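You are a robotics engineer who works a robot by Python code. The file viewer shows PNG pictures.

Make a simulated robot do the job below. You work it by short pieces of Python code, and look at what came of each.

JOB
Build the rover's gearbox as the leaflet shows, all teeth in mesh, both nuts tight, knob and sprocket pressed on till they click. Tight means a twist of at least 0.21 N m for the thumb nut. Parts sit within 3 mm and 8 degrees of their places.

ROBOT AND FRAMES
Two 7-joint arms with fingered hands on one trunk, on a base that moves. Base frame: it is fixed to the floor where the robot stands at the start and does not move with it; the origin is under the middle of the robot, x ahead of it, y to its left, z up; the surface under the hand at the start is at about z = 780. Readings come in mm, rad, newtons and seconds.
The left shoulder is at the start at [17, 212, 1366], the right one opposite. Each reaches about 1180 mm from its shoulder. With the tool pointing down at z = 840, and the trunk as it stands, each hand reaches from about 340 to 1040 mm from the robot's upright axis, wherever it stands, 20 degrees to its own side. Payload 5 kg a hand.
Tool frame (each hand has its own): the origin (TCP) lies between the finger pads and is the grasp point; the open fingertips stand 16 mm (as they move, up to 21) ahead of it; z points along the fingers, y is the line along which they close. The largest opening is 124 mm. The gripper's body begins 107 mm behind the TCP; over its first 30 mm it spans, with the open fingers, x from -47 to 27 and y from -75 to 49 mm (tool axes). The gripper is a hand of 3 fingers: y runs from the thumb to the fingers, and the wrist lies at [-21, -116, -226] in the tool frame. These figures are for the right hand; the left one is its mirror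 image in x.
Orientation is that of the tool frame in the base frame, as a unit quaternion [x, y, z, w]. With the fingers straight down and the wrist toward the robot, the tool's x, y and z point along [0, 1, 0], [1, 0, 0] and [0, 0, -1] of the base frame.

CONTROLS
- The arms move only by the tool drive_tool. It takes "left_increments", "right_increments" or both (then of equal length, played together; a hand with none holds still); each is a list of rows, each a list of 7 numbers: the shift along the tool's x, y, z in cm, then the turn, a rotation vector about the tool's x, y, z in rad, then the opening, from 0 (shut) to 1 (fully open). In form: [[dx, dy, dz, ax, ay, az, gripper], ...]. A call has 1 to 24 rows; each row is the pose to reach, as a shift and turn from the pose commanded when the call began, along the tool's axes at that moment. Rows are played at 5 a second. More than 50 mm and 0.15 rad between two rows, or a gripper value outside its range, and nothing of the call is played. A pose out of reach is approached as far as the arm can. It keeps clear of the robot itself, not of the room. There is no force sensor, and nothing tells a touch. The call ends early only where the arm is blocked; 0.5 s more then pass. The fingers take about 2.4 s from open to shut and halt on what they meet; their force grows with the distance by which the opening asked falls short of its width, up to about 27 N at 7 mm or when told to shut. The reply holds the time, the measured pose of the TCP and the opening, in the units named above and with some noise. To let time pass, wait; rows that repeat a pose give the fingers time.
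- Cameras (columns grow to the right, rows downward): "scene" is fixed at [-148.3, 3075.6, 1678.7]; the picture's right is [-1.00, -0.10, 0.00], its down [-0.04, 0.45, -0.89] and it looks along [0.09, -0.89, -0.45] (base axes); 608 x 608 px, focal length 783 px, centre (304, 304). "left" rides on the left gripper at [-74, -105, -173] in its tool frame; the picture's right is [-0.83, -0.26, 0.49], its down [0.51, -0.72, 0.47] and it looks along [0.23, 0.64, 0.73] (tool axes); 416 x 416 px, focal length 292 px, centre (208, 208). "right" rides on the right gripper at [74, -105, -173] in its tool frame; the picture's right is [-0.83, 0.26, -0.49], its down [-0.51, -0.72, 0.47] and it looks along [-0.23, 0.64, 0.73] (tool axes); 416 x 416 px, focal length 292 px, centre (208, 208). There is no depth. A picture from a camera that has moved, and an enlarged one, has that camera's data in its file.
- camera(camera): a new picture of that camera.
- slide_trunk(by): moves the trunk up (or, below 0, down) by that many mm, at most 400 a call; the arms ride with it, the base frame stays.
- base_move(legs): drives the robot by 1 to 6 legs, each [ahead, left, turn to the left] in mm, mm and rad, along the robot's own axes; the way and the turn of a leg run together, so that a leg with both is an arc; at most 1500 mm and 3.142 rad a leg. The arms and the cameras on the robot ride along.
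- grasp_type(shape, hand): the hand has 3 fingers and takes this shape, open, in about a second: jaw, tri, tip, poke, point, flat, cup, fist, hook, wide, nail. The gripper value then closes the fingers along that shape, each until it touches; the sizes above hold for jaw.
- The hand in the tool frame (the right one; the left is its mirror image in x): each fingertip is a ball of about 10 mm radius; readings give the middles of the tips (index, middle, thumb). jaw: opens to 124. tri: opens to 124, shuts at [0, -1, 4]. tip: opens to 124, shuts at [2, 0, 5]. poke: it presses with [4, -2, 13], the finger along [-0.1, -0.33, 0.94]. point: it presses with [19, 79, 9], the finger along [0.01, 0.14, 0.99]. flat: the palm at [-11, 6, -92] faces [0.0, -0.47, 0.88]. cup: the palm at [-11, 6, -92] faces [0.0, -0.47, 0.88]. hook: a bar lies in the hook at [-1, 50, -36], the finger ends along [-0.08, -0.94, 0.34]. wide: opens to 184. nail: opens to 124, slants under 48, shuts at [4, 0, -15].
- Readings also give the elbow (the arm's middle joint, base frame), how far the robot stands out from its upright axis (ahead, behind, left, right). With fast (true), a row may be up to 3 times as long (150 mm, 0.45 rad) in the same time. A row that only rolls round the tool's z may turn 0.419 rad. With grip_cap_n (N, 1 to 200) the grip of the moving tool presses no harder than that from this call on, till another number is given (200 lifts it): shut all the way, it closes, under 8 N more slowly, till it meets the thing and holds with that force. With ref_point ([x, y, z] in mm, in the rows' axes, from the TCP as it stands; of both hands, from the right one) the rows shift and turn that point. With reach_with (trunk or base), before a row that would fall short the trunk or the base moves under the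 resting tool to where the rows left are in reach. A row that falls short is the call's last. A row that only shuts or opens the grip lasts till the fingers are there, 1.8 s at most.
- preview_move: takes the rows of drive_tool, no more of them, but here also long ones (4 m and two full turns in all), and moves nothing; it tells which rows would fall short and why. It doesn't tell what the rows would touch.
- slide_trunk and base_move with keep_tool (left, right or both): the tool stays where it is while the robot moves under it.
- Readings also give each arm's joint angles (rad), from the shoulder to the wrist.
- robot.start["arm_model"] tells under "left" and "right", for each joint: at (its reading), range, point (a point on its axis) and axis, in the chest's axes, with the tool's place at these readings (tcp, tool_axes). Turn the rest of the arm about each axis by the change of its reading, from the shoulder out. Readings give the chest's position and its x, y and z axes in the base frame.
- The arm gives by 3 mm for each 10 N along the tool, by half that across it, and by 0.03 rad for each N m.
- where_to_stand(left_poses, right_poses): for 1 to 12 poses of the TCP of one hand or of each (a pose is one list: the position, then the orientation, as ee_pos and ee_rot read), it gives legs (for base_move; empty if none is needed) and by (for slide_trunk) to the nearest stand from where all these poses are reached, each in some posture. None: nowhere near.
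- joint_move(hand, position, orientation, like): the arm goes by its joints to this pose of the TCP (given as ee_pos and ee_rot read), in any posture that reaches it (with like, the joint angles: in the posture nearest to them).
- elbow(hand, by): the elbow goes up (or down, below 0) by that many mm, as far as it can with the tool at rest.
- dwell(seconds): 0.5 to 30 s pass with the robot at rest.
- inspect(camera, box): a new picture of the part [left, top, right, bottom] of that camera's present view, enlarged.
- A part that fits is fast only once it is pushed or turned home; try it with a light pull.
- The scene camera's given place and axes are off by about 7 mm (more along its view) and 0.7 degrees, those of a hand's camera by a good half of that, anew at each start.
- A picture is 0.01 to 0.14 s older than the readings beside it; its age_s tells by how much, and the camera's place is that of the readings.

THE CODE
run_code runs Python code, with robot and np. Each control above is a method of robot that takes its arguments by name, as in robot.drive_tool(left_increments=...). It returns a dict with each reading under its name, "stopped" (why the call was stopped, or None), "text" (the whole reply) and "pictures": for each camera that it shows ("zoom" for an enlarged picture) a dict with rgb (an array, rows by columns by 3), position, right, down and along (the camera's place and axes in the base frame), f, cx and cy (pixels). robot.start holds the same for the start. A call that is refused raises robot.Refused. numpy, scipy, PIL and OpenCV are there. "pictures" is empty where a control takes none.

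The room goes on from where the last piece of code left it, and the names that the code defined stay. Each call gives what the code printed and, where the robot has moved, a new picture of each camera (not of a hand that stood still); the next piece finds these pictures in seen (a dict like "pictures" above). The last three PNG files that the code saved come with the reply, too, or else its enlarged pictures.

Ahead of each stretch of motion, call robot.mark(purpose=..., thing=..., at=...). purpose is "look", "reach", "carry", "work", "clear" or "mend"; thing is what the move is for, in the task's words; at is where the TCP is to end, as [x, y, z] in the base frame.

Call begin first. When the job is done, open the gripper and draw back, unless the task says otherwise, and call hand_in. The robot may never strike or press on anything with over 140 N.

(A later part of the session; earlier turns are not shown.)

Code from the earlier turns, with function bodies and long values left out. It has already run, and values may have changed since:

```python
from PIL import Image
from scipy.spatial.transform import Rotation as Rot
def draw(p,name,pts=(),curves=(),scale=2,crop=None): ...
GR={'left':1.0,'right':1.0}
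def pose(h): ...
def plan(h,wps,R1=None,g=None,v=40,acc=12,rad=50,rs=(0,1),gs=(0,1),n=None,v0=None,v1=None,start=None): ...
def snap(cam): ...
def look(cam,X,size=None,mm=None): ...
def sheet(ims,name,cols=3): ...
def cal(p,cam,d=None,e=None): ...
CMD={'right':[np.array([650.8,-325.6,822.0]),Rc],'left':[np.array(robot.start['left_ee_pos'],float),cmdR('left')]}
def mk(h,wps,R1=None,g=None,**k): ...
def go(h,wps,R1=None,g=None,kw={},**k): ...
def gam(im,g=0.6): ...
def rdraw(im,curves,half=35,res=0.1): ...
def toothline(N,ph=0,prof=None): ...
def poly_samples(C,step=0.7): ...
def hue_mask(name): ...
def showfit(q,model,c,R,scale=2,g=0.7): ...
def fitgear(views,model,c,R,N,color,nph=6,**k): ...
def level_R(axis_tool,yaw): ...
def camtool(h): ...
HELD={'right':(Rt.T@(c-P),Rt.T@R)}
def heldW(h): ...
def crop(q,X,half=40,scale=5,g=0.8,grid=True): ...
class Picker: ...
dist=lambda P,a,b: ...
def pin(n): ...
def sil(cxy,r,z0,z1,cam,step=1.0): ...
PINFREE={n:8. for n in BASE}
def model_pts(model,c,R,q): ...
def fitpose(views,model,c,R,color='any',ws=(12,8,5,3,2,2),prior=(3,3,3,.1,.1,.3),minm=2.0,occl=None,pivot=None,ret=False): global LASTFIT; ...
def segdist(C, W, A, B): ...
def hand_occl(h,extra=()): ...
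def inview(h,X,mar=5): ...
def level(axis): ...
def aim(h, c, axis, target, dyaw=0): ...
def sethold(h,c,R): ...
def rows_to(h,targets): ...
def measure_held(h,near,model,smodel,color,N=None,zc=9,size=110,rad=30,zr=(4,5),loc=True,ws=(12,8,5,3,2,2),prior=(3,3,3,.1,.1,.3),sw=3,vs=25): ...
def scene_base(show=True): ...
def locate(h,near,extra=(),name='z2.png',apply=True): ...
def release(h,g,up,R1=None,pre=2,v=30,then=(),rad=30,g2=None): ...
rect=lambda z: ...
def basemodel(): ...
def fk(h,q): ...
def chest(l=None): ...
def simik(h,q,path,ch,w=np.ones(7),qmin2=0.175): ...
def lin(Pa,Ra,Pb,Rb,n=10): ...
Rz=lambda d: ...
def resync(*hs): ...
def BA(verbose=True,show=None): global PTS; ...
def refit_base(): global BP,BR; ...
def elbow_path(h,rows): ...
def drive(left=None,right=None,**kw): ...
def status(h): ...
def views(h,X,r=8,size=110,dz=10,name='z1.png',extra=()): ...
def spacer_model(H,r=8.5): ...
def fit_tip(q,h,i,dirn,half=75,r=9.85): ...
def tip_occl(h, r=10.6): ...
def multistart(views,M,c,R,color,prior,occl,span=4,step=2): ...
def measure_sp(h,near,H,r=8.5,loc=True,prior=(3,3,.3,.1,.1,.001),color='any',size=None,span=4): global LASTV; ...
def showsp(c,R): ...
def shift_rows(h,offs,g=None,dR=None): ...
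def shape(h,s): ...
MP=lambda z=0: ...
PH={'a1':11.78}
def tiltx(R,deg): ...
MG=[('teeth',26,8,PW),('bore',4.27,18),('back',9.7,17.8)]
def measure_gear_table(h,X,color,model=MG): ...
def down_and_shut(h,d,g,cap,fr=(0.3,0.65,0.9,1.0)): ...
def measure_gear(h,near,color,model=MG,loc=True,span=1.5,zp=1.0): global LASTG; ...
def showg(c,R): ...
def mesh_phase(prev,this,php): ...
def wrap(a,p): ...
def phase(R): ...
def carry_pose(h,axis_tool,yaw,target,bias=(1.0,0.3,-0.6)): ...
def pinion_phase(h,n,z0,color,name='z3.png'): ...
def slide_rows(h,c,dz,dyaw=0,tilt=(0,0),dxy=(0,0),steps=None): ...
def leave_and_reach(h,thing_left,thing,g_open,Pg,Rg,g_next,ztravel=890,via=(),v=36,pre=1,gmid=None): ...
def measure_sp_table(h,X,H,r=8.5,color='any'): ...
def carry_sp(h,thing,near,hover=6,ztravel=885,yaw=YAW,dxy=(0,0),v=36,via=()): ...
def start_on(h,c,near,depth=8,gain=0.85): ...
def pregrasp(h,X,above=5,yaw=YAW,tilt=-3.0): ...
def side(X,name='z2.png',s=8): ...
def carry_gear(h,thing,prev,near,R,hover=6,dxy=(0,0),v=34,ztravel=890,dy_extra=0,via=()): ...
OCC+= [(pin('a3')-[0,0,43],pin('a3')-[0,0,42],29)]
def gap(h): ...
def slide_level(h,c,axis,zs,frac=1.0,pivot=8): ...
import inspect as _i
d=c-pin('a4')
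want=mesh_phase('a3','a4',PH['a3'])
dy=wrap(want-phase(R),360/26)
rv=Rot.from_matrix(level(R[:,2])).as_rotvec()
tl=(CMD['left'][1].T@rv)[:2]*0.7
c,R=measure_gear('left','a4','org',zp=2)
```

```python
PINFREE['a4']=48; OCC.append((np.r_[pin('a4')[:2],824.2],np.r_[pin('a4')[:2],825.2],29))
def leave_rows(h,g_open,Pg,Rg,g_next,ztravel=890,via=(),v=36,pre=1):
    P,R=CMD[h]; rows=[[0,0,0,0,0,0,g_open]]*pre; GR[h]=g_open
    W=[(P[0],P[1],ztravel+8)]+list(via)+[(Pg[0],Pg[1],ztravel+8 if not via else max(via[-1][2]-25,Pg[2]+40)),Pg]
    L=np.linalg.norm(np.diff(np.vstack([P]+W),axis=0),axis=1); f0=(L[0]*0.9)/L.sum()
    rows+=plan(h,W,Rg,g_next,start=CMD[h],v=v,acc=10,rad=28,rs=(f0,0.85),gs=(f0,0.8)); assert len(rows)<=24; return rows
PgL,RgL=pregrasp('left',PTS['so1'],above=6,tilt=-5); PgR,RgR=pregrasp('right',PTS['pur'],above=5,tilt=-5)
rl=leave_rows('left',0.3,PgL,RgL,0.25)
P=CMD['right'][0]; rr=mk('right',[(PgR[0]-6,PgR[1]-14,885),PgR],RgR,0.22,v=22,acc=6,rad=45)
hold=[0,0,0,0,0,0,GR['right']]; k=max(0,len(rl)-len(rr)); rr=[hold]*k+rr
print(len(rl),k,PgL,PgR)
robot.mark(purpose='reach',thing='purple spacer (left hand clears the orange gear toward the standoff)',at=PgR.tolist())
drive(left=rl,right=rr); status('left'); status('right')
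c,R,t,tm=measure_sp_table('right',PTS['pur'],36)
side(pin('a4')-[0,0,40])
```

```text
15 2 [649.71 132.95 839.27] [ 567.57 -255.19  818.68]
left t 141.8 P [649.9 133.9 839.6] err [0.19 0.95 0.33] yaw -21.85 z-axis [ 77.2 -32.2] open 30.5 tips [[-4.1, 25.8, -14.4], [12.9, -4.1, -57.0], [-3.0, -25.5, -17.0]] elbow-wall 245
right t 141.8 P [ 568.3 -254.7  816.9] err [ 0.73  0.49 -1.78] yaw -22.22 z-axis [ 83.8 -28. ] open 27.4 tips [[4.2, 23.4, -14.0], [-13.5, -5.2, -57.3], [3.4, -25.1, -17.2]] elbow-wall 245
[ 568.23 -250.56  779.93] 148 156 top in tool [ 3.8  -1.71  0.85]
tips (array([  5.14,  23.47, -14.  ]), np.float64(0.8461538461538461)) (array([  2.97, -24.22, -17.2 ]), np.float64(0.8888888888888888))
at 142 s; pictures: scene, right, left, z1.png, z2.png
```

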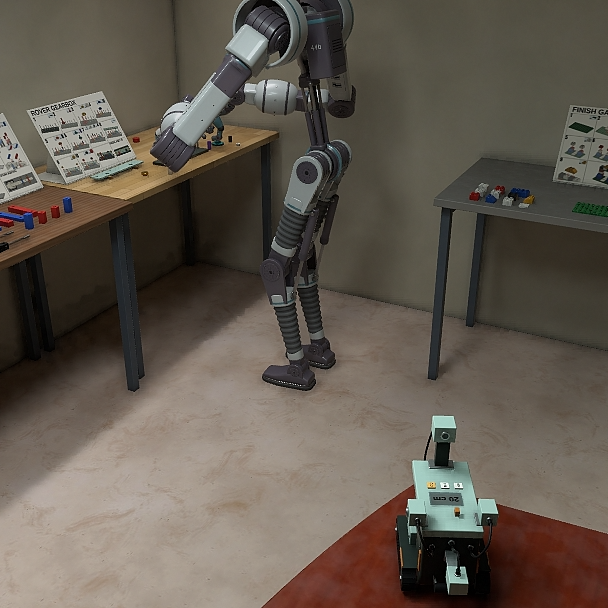

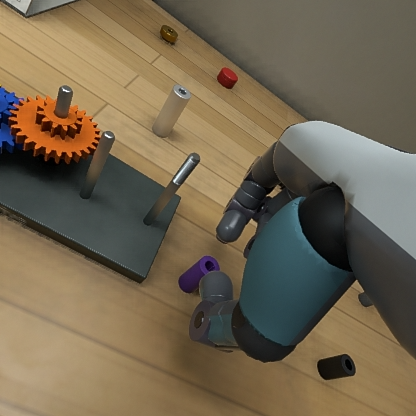

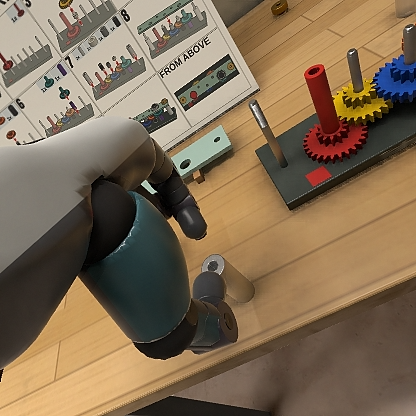

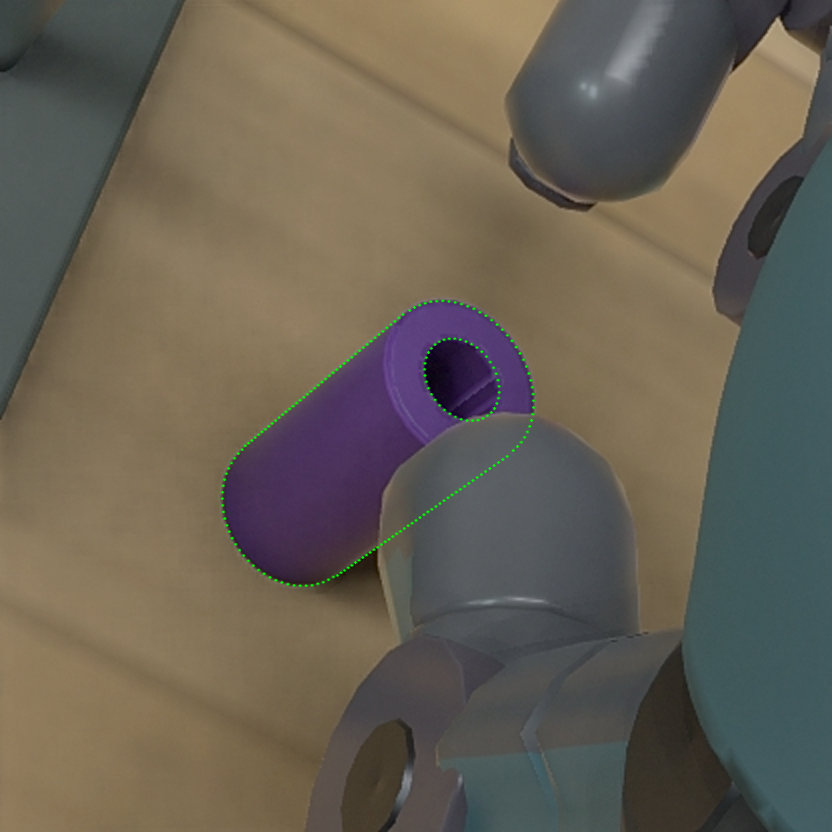

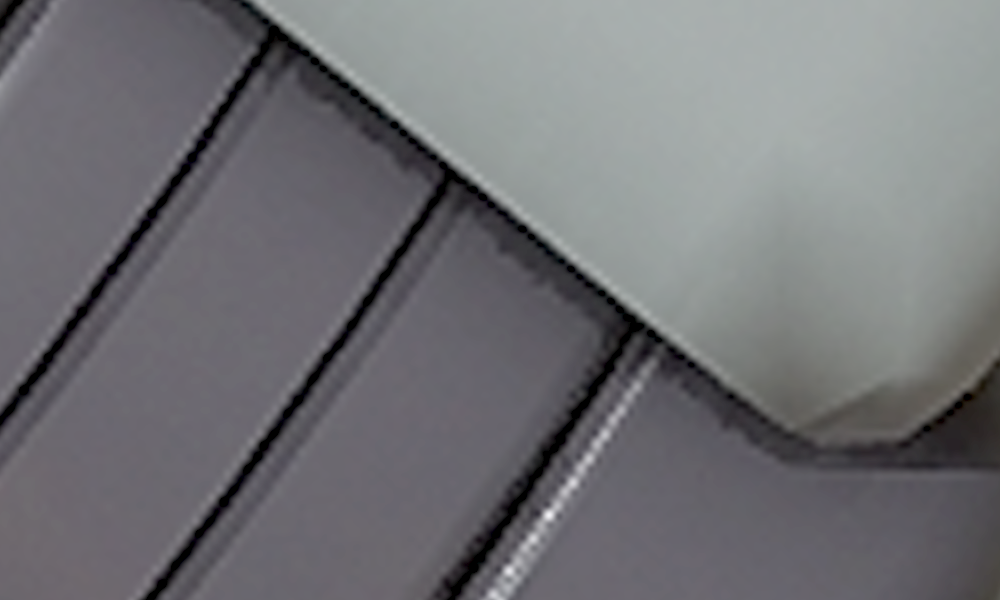

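```python
tgt=np.array([tm[0]-0.2,tm[1]+0.7,-19.5]); d=t-tgt; print(d)
locate('right','a4',OCC,name=None)
PH['a4']=pinion_phase('right','a4',821.1,'org')
down_and_shut('right',d,0.22,5); print(gap('right'))
P,Rt=pose('right'); HELD['right']=(Rt.T@(c-P),Rt.T@R); print(HELD['right'])
snap('right'); q=cal(look('right',c+[0,0,25],size=110),'right'); Image.fromarray(showfit(q,spacer_model(36),c,R,2)).save('z1.png')
```

```text
[-0.06 -2.04 20.35]
base seen off by [-0.77  0.94 -0.18] [0.11 1.6  1.37] 312 329
tool vs command [ 1.4  -0.34 -1.72] [ 4.86 -4.71 -4.71]
a4 pinion [-0.18 -0.07  0.03] 89 129 phase 21.50
right t 144.2 P [ 568.1 -254.9  797.8] err [ 0.79  0.25 -0.43] yaw -22.22 z-axis [ 83.8 -28. ] open 11.6 tips [[5.1, 13.7, -13.9], [-13.1, -4.0, -64.5], [2.4, -19.6, -17.0]] elbow-wall 255
33.3
(array([ 3.96, -3.09, 17.69]), array([[ 0.38,  0.93,  0.01],
       [ 0.92, -0.38,  0.09],
       [ 0.08, -0.03, -1.  ]]))
at 144 s; pictures: scene, right, z3.png, z1.png
```

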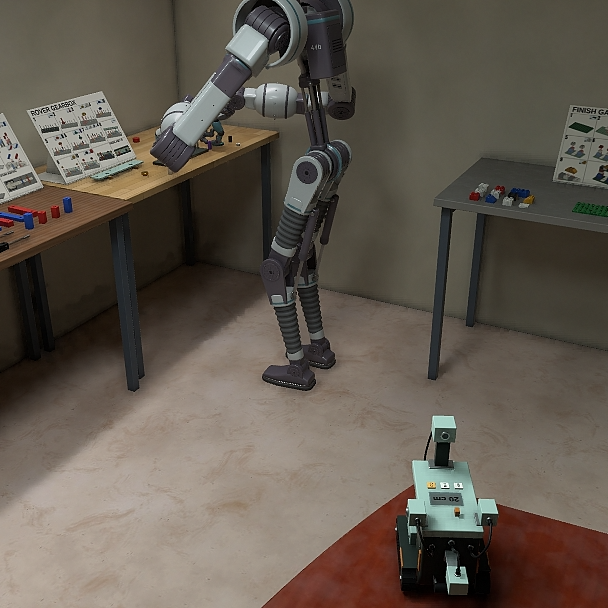

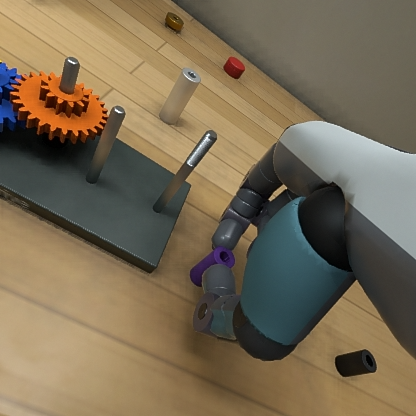

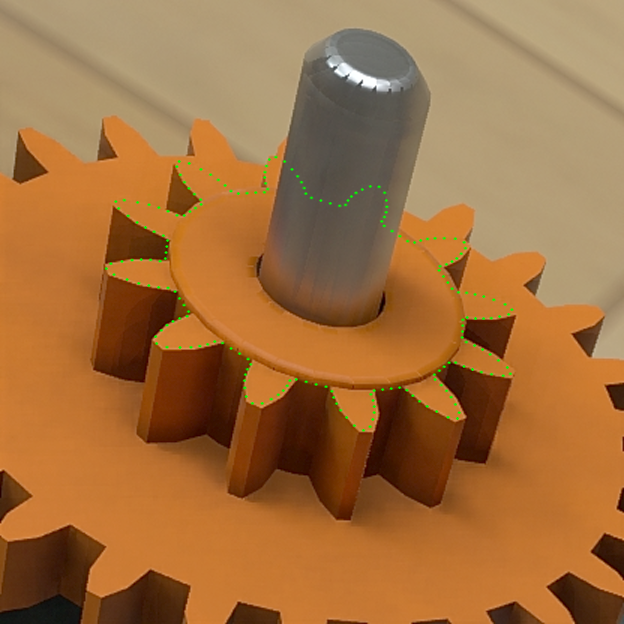

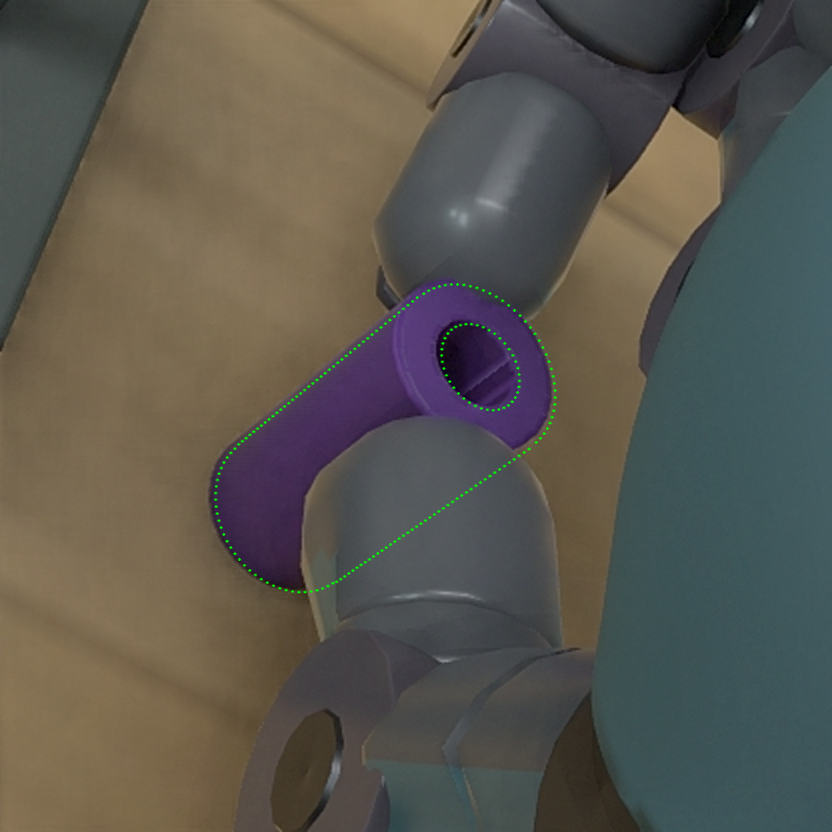

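```python
carry_sp('right','purple spacer','a5',hover=6,ztravel=886)
c,R=measure_sp('right','a5',36)
```

```text
right t 146.9 P [ 623.6 -165.7  883.3] err [ 1.14  0.96 -0.53] yaw -22.22 z-axis [ 83.8 -28. ] open 11.2 tips [[5.2, 13.6, -14.1], [-13.2, -3.1, -69.1], [2.4, -19.6, -17.0]] elbow-wall 294
base seen off by [-0.02  0.36 -0.14] [-0.57  0.51  0.05] 298 309
tool vs command [ 1.14  0.59 -0.4 ] [ 0.99 -0.21 -3.64]
hand only [-0.73 -0.39  6.69] [  5.04 -12.67] 111 126
in tool [ 3.49 -3.74 17.55] [  -3.32   97.82 -995.2 ]
at 147 s; pictures: scene, right, z1.png
```

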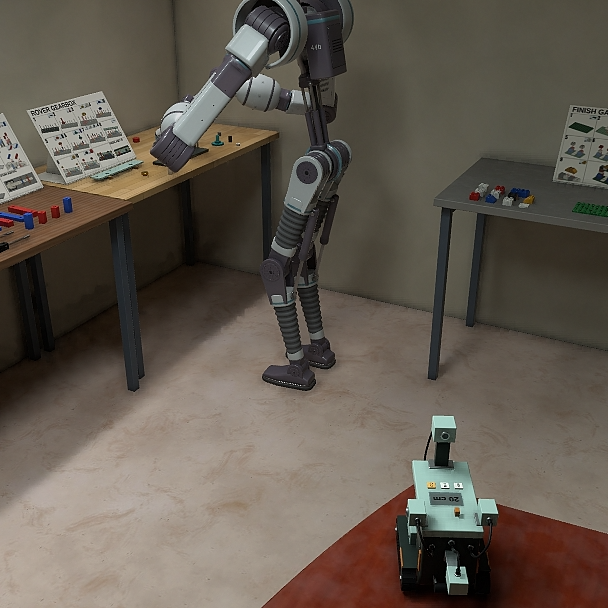

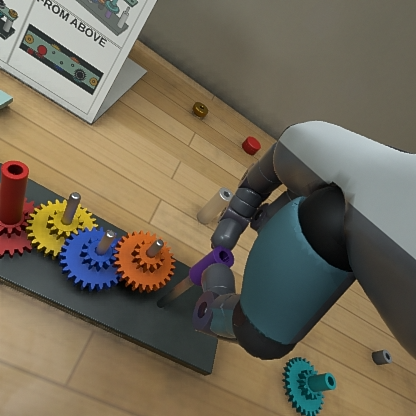

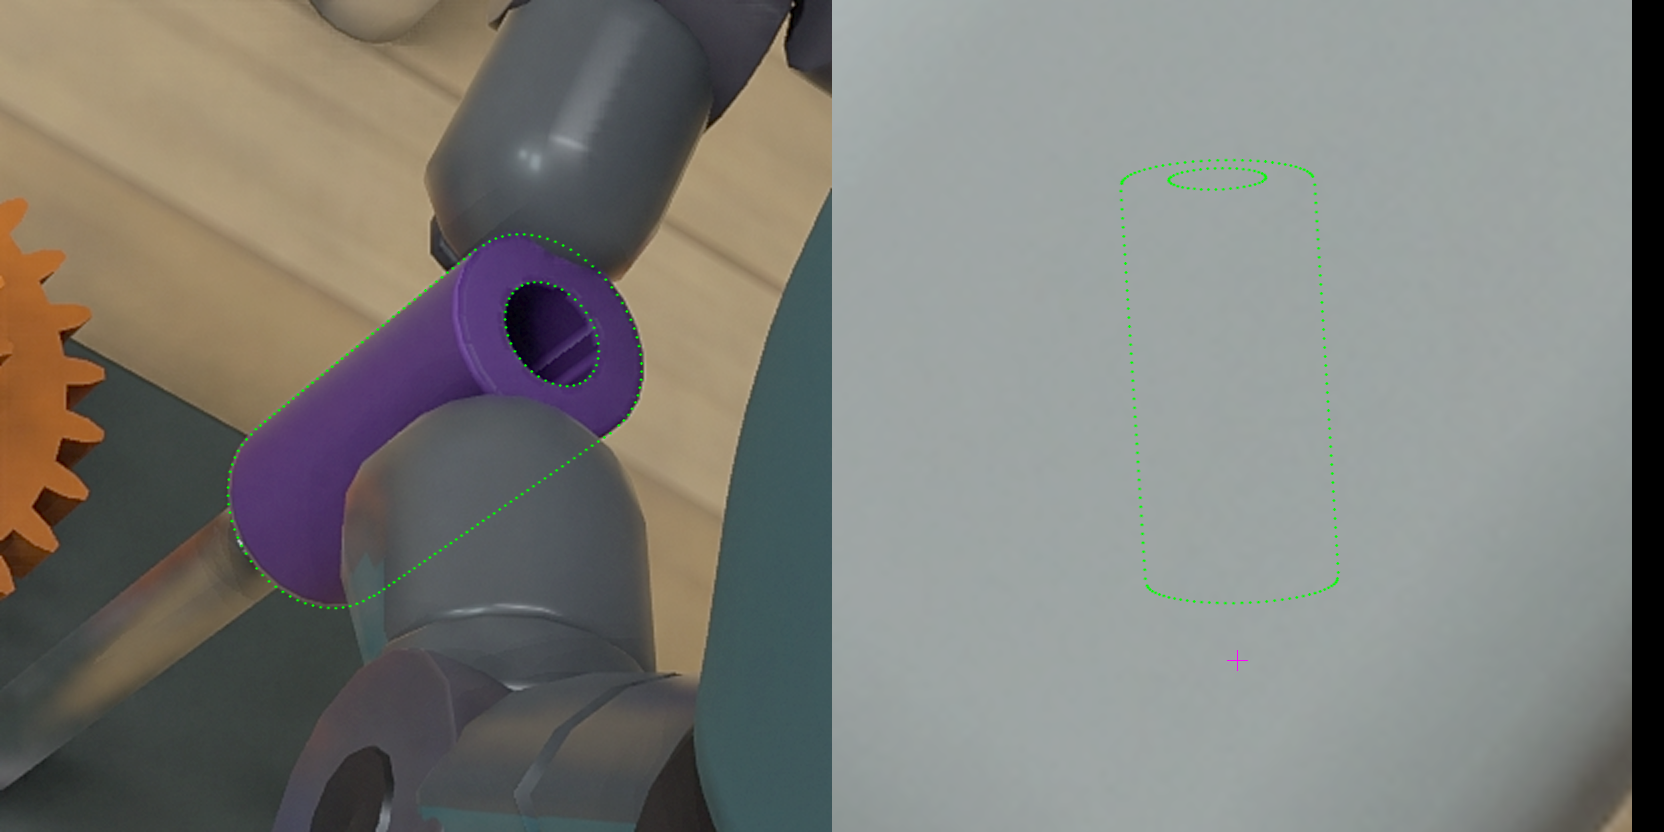

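```python
QT=[cal(look('right',PTS['teal']-[0,0,22],size=80),'right')]; Image.fromarray(gam(draw(QT[0],None,pts=[PTS['teal'],PTS['teal']-[0,0,41]],scale=2),.8)).save('z3.png')
start_on('right',c,'a5')
c,R=measure_sp('right','a5',36,prior=(3,3,1.5,.1,.1,.001))
```

```text
right t 148.2 P [ 624.9 -165.4  867.8] err [ 1.82  0.93 -1.34] yaw -22.22 z-axis [ 83.8 -28. ] open 11.2 tips [[5.2, 13.6, -14.1], [-13.2, -3.1, -69.1], [2.4, -19.6, -17.0]] elbow-wall 296
base seen off by [-0.42  0.23 -0.62] [-1.99  0.72  0.03] 219 231
tool vs command [ 2.23  0.68 -0.73] [ 2.41 -0.41 -3.61]
hand only [-0.82  0.57 -7.87] [ -3.81 -20.21] 123 135
in tool [ 3.28 -5.55 16.93] [ -12.25   92.16 -995.67]
at 148 s; pictures: scene, right, z3.png, z1.png
```

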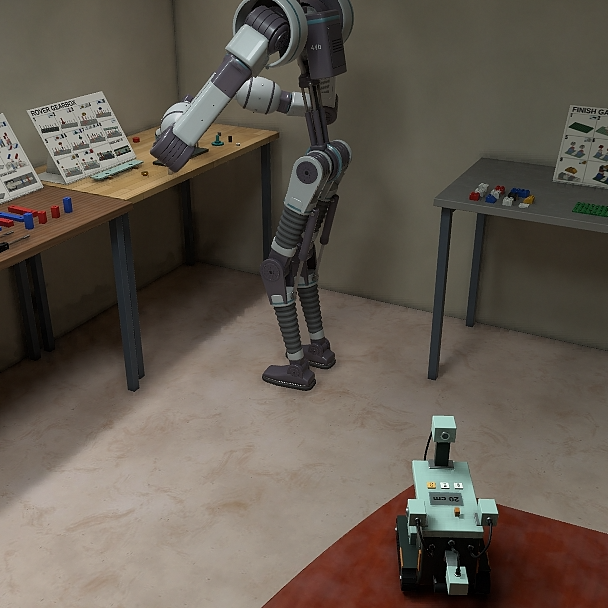

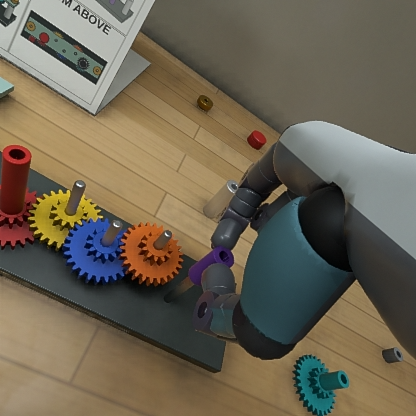

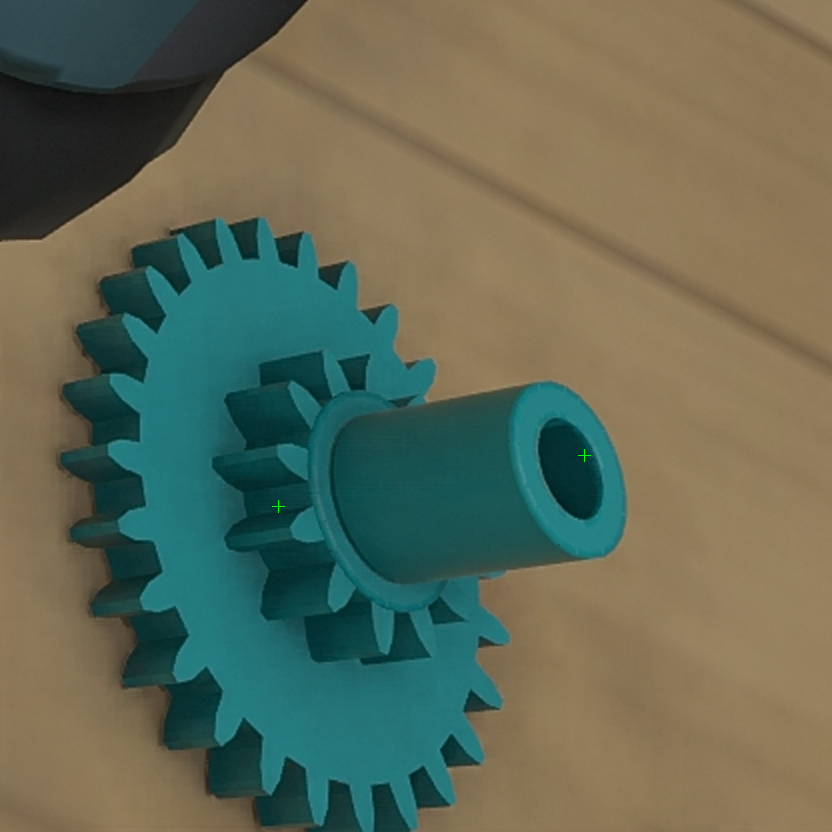

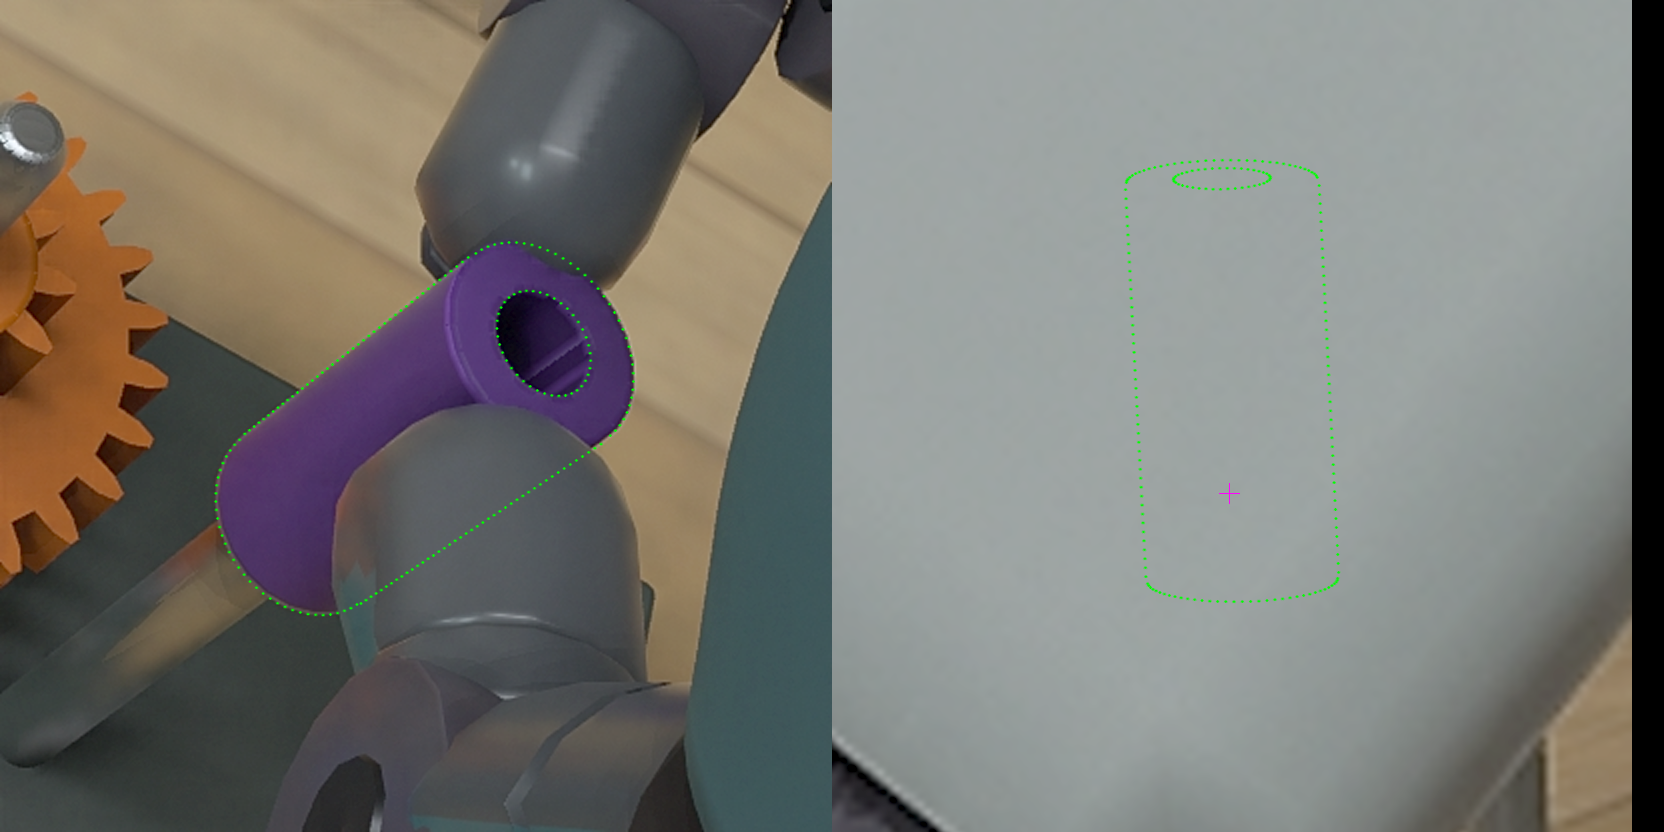

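```python
QT.append(cal(look('right',PTS['teal']-[0,0,22],size=85),'right'))
def MT(H=41): return [MG[0],('side',7.5,21,H-1.5),('back',7.35,H-0.1),('bore',4.27,H)]
for H in (40,41,42):
    ct,Rt_,n,m=fitgear(QT,MT(H),PTS['teal']-[0,0,41],np.eye(3),26,'teal',nph=6,ws=(14,8,5,3,2,2),prior=(3,3,1,.003,.003,.3)); print(H,ct,n,m,phase(Rt_)%(360/26))
ct,Rt_,n,m=fitgear(QT,MT(41),PTS['teal']-[0,0,41],np.eye(3),26,'teal',nph=6,ws=(14,8,5,3,2,2),prior=(3,3,1,.003,.003,.3))
sheet([showfit(q,MT(41),ct,Rt_,2) for q in QT],'z3.png',2)
d=c-pin('a5')
P,Rc=CMD['right']; drive(right=shift_rows('right',[[-0.6*f,0.3*f,-(44+d[2])*f] for f in (0.12,0.38,0.68,0.9,1.0)])); status('right')
c,R=measure_sp('right','a5',36,prior=(3,3,1.5,.1,.1,.001),span=2)
```

```text
40 [ 548.11 -332.19  780.78] 797 826 6.260454012833446
41 [ 548.1  -331.99  780.96] 800 831 6.2551990668073305
42 [ 548.12 -332.57  780.44] 937 959 6.262811696387158
right t 149.6 P [ 624.3 -166.1  830.8] err [ 1.82 -0.07 -2.21] yaw -22.22 z-axis [ 81.  -27.4] open 11.2 tips [[5.2, 13.6, -14.1], [-13.2, -3.1, -69.1], [2.4, -19.6, -17.0]] elbow-wall 301
base seen off by [-0.07  0.26 -1.13] [ 0.42  4.81 -2.66] 122 140
tool vs command [ 2.03 -0.34 -1.07] [ 0.54 -1.73 -0.94]
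hand only [ -0.86   0.97 -44.24] [ 0.45 -8.43] 122 129
in tool [ 4.64 -5.29 16.84] [  -0.99   93.56 -995.61]
at 150 s; pictures: scene, right, z3.png, z1.png
```

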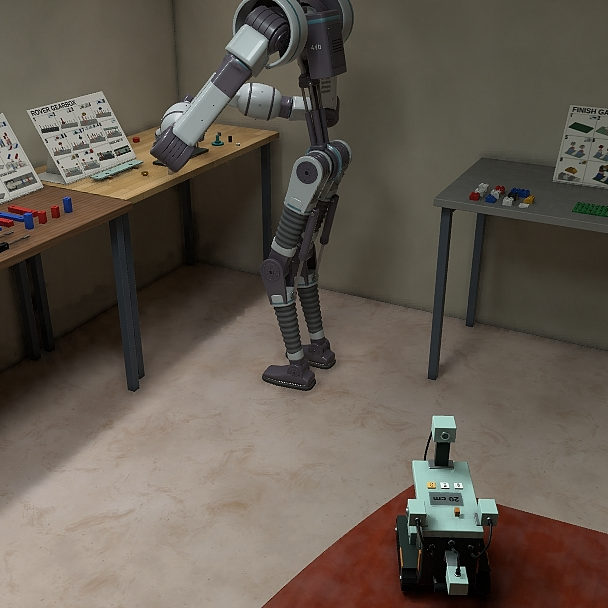

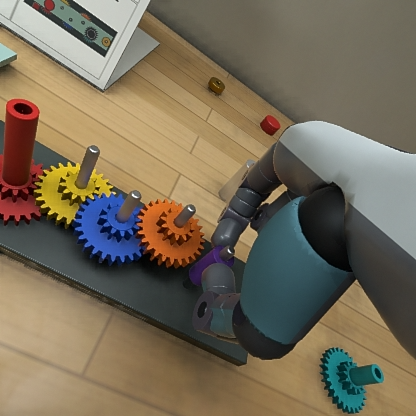

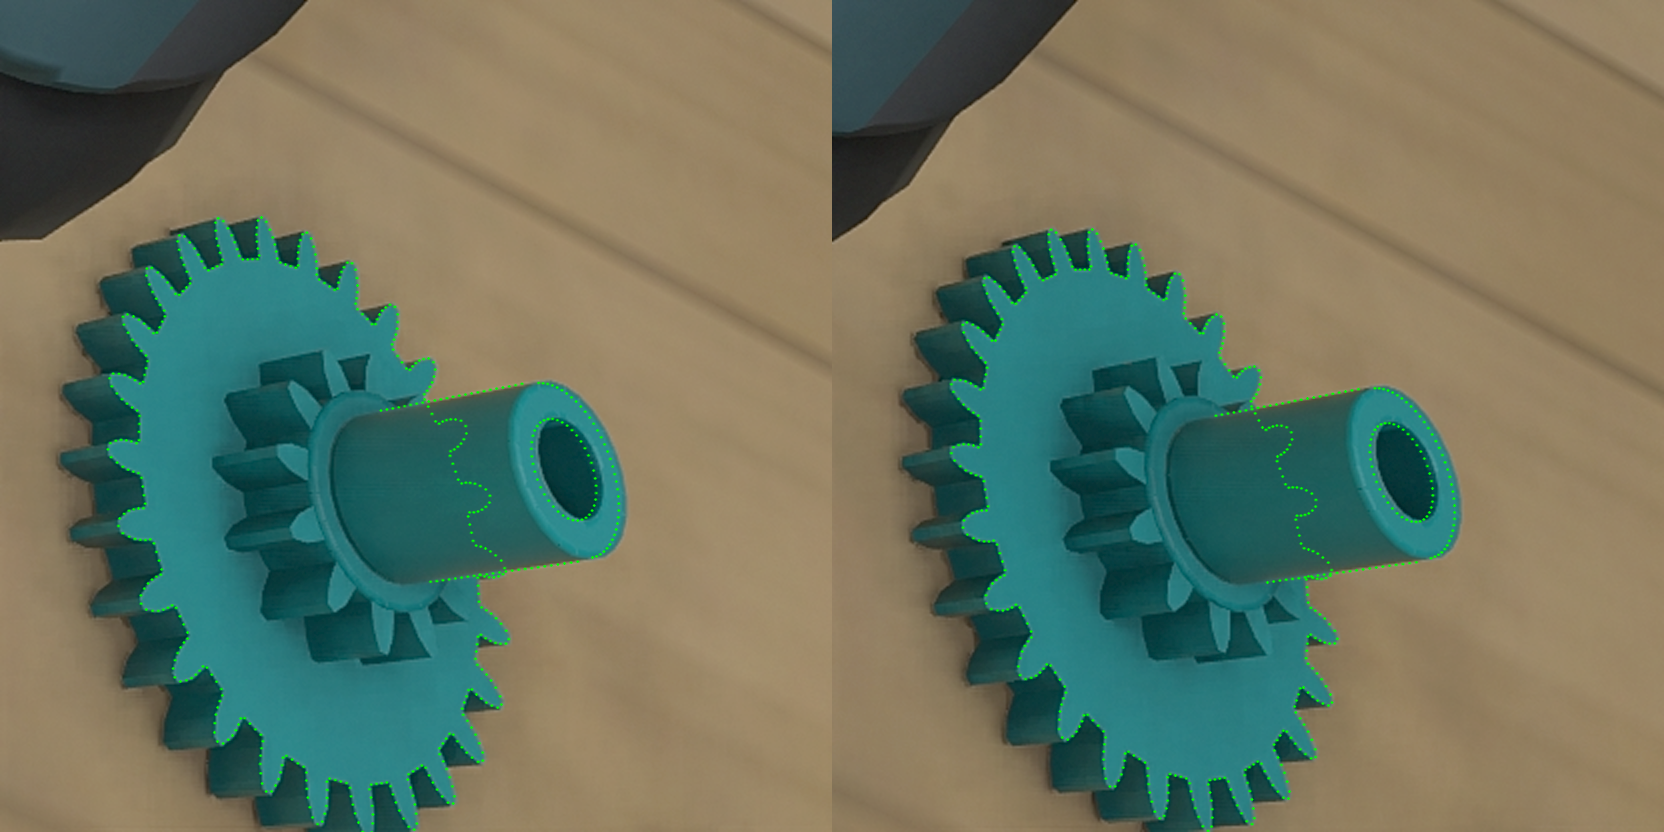

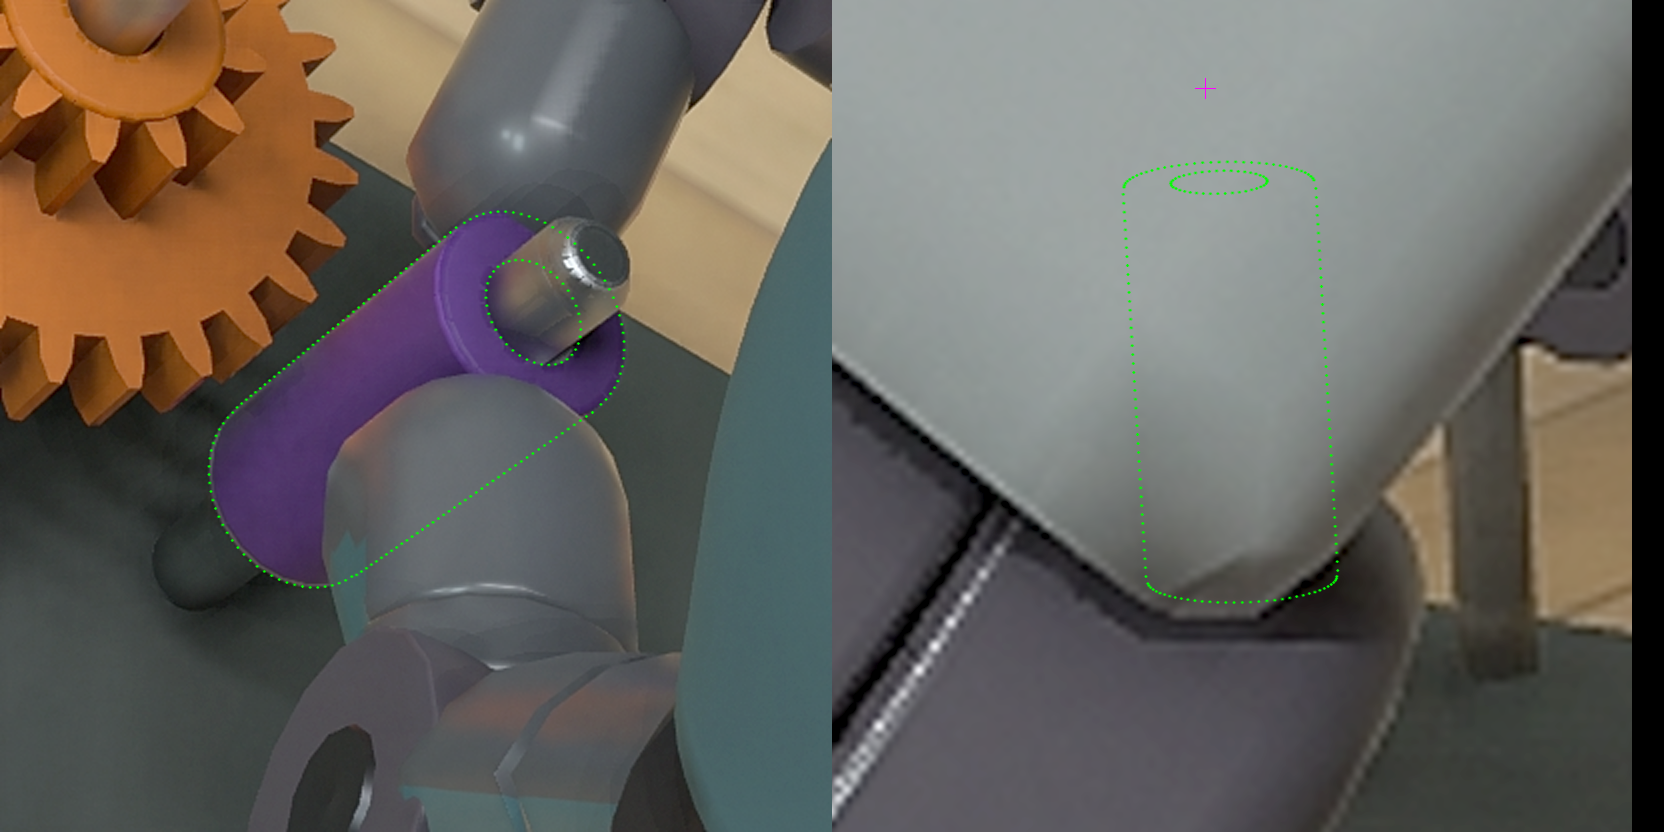

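```python
MTEAL=MT(42); PTS['teal']=np.array([548.1,-333.0,822.0]); PINFREE['a5']=39
Pg,Rg=pregrasp('right',PTS['teal'],above=5,tilt=-5)
leave_and_reach('right','purple spacer','teal gear',0.2,Pg,Rg,0.21)
def measure_teal_table(h):
    snap(h); c=PTS['teal']-[0,0,42]; q=cal(look(h,c+[0,0,18],size=125),h); best=None; pr=(3,3,.05,.003,.003,.3)
    for dx in(-1.5,0,1.5):
        for dy in(-1.5,0,1.5):
            r=fitgear([q],MTEAL,c+[dx,dy,0],np.eye(3),26,'teal',nph=4,ws=(10,6,3),prior=pr,occl=tip_occl(h,9.5))
            if best is None or r[2]>best[2]: best=r
    c,R,n,m=fitpose([q],MTEAL,best[0],best[1],'teal',ws=(3,2,2),prior=pr,occl=tip_occl(h,9.5))
    P,Rt=camtool(h); t=Rt.T@(c+[0,0,42]-P); print(c,n,m,phase(R)%(360/26),'top in tool',t)
    a,b=fit_tip(q,h,0,[0,-1,0.6]),fit_tip(q,h,2,[0,1,0.3],r=10.6); print('tips',a,b)
    sheet([showfit(q,MTEAL,c,R,2)],'z1.png'); return c,R,t,(a[0]+b[0])/2
c,R,t,tm=measure_teal_table('right')
Image.fromarray(gam(draw(cal(look('right',pin('a5')-[0,0,40],size=110),'right'),None,scale=2))).save('z2.png')
```

```text
right t 153.5 P [ 548.4 -334.3  823.2] err [ 1.8   2.58 -1.56] yaw -22.22 z-axis [ 83.8 -28. ] open 26.7 tips [[4.4, 22.7, -14.9], [-13.2, -4.0, -57.3], [2.6, -24.6, -16.0]] elbow-wall 214
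[ 547.86 -330.85  780.  ] 330 346 6.312057152148591 top in tool [ 2.99 -1.9   1.05]
tips (array([  5.74,  22.79, -14.9 ]), np.float64(0.8076923076923077)) (array([  2.6 , -22.56, -16.  ]), np.float64(0.9210526315789473))
at 154 s; pictures: scene, right, z1.png, z2.png
```

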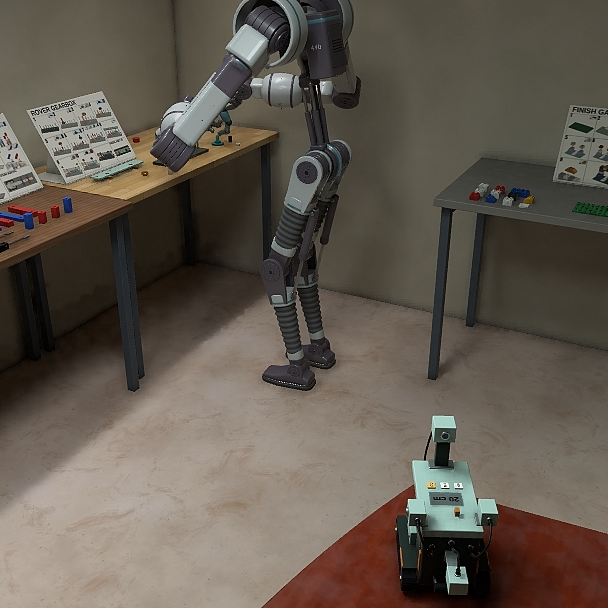

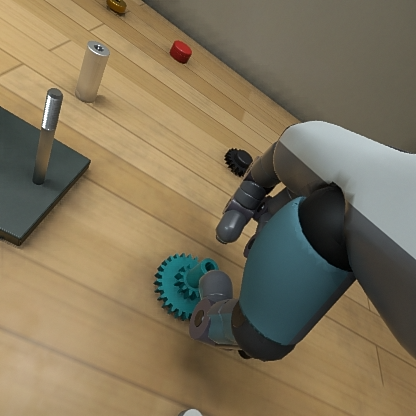

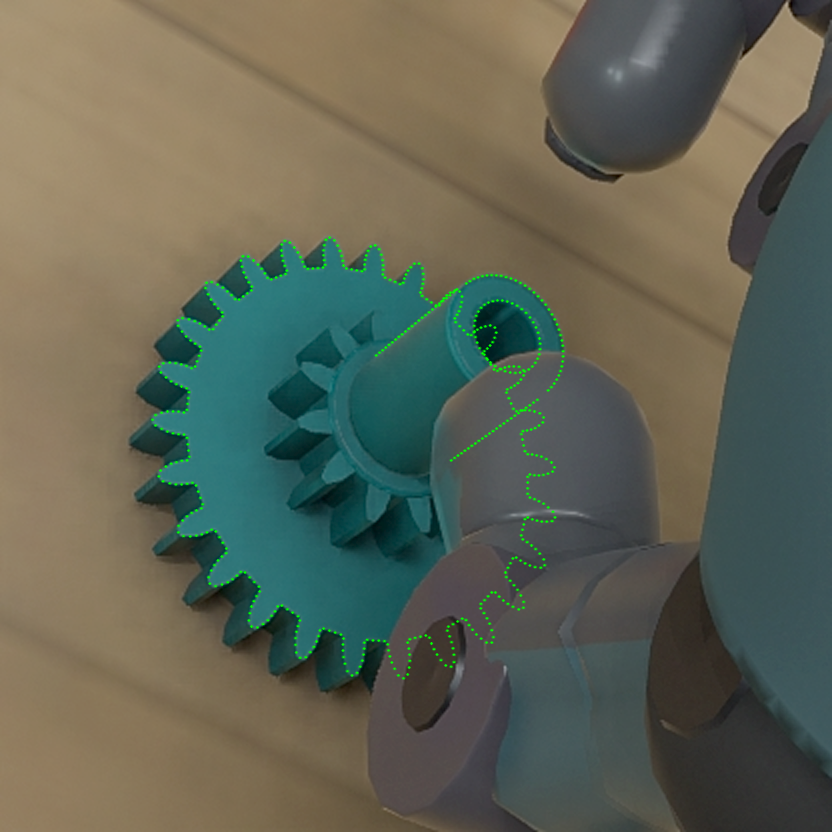

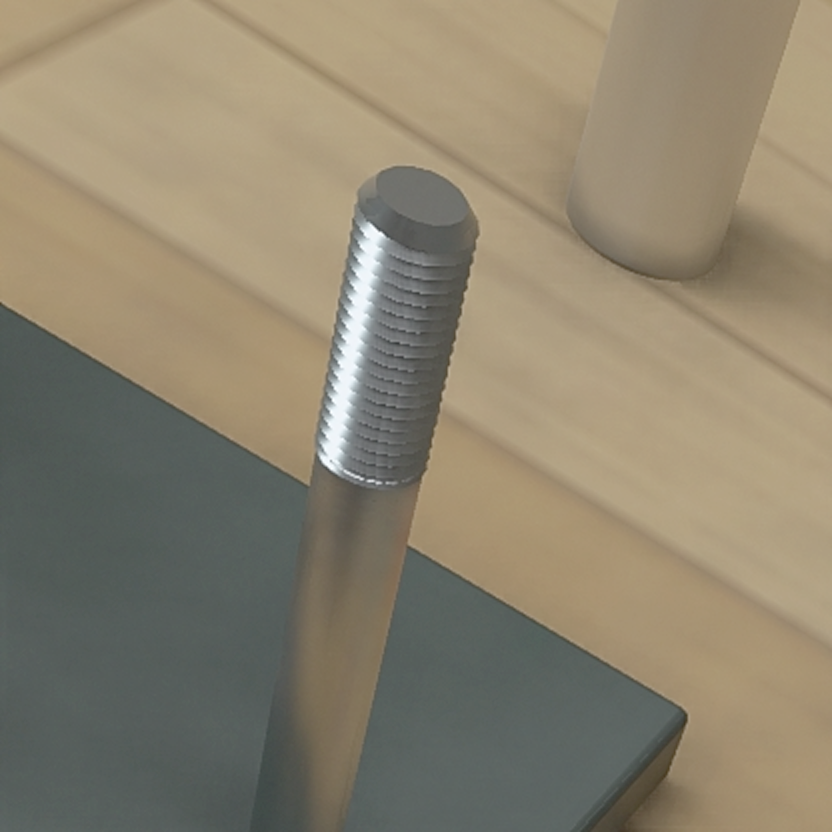

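```python
d=t-np.array([4.0,0.2,-19.5]); print(d)
down_and_shut('right',d,0.21,7); print(gap('right'))
P,Rt=pose('right'); HELD['right']=(Rt.T@(c-P),Rt.T@R)
def measure_teal(h,near,loc=True,span=1.5,zp=1.0,nph=4):
    snap(h); snap('scene'); c,R=heldW(h)
    if loc: locate(h,near,[(c+[0,0,4],c+[0,0,5],30),(c,c+[0,0,42],9)]+OCC)
    c,R=heldW(h); q=cal(look(h,c+[0,0,16],size=125),h); qs=cal(look('scene',c),'scene'); best=None; pr=(3,3,zp,.1,.1,.3); oc=tip_occl(h,9.5)
    for dx in(-span,0,span):
        for dy in(-span,0,span):
            r=fitgear([q],MTEAL,c+[dx,dy,0],R,26,'teal',nph=nph,ws=(10,6,3),prior=pr,occl=oc)
            if best is None or r[2]>best[2]: best=r
    c,R,n,m=fitpose([q],MTEAL,best[0],best[1],'teal',ws=(3,2,2),prior=pr,occl=oc); ref=pin(near) if near else 0
    print('hand only',c-ref,R[:2,2]*1000,n,m,'phase %.2f'%(phase(R)%(360/26))); sethold(h,c,R)
    global LASTG; LASTG=(q,qs,MTEAL,near); showg(c,R); return c,R
c,R=measure_teal('right',None,loc=False)
```

```text
[-1.01 -2.1  20.55]
right t 156.1 P [ 548.1 -336.5  802.9] err [ 2.16  1.2  -1.2 ] yaw -22.22 z-axis [ 83.8 -28. ] open 9.0 tips [[6.4, 13.6, -14.0], [-11.3, -4.1, -62.4], [3.7, -18.4, -17.2]] elbow-wall 220
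32.0
hand only [ 544.85 -330.39  779.15] [ 3.98 -1.19] 301 318 phase 4.66
in tool [ 4.29 -7.4  23.21] [   6.18   92.27 -995.71]
at 156 s; pictures: scene, right, z1.png
```

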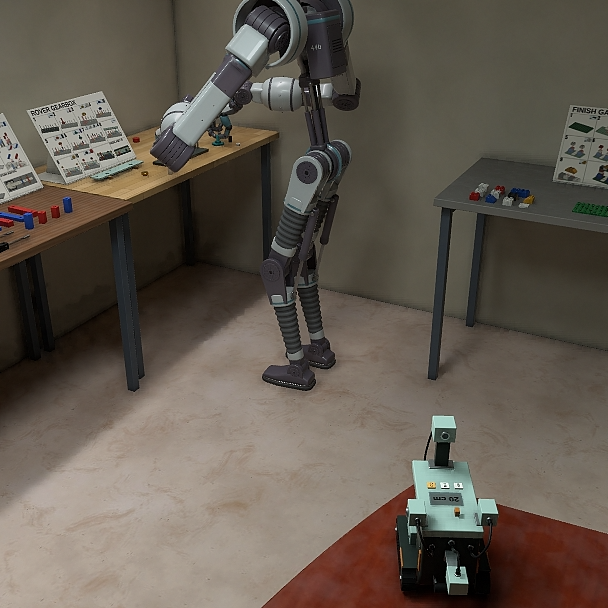

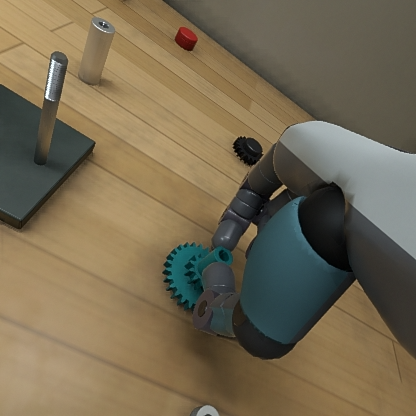

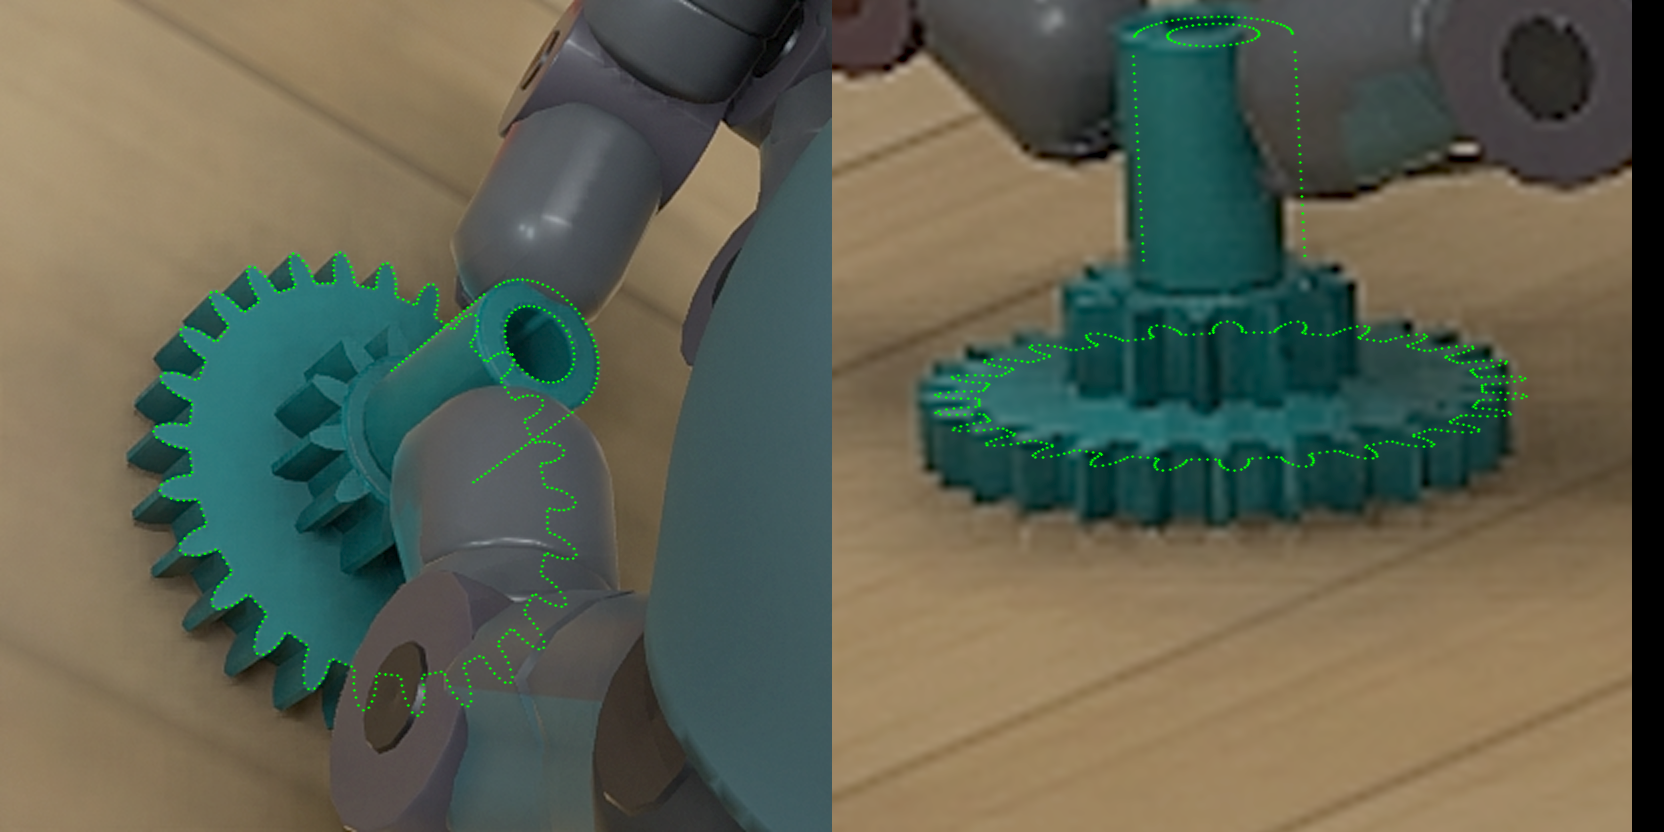

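```python
robot.mark(purpose='carry',thing='teal gear',at=(pin('a5')+[0,0,-5]).tolist())
drive(right=shift_rows('right',[[0,0,3],[0,0,9],[0,0,16]])); status('right')
c,R=measure_teal('right',None,loc=False)
```

```text
right t 157.1 P [ 547.6 -336.9  819.6] err [ 1.66  0.8  -0.5 ] yaw -22.22 z-axis [ 83.8 -28. ] open 8.0 tips [[6.0, 12.5, -13.9], [-12.1, -3.9, -71.3], [3.4, -18.0, -15.6]] elbow-wall 213
hand only [ 546.17 -332.64  794.77] [0.65 1.39] 317 328 phase 5.10
in tool [ 3.26 -5.12 24.5 ] [   7.31   88.23 -996.07]
at 157 s; pictures: scene, right, z1.png
```

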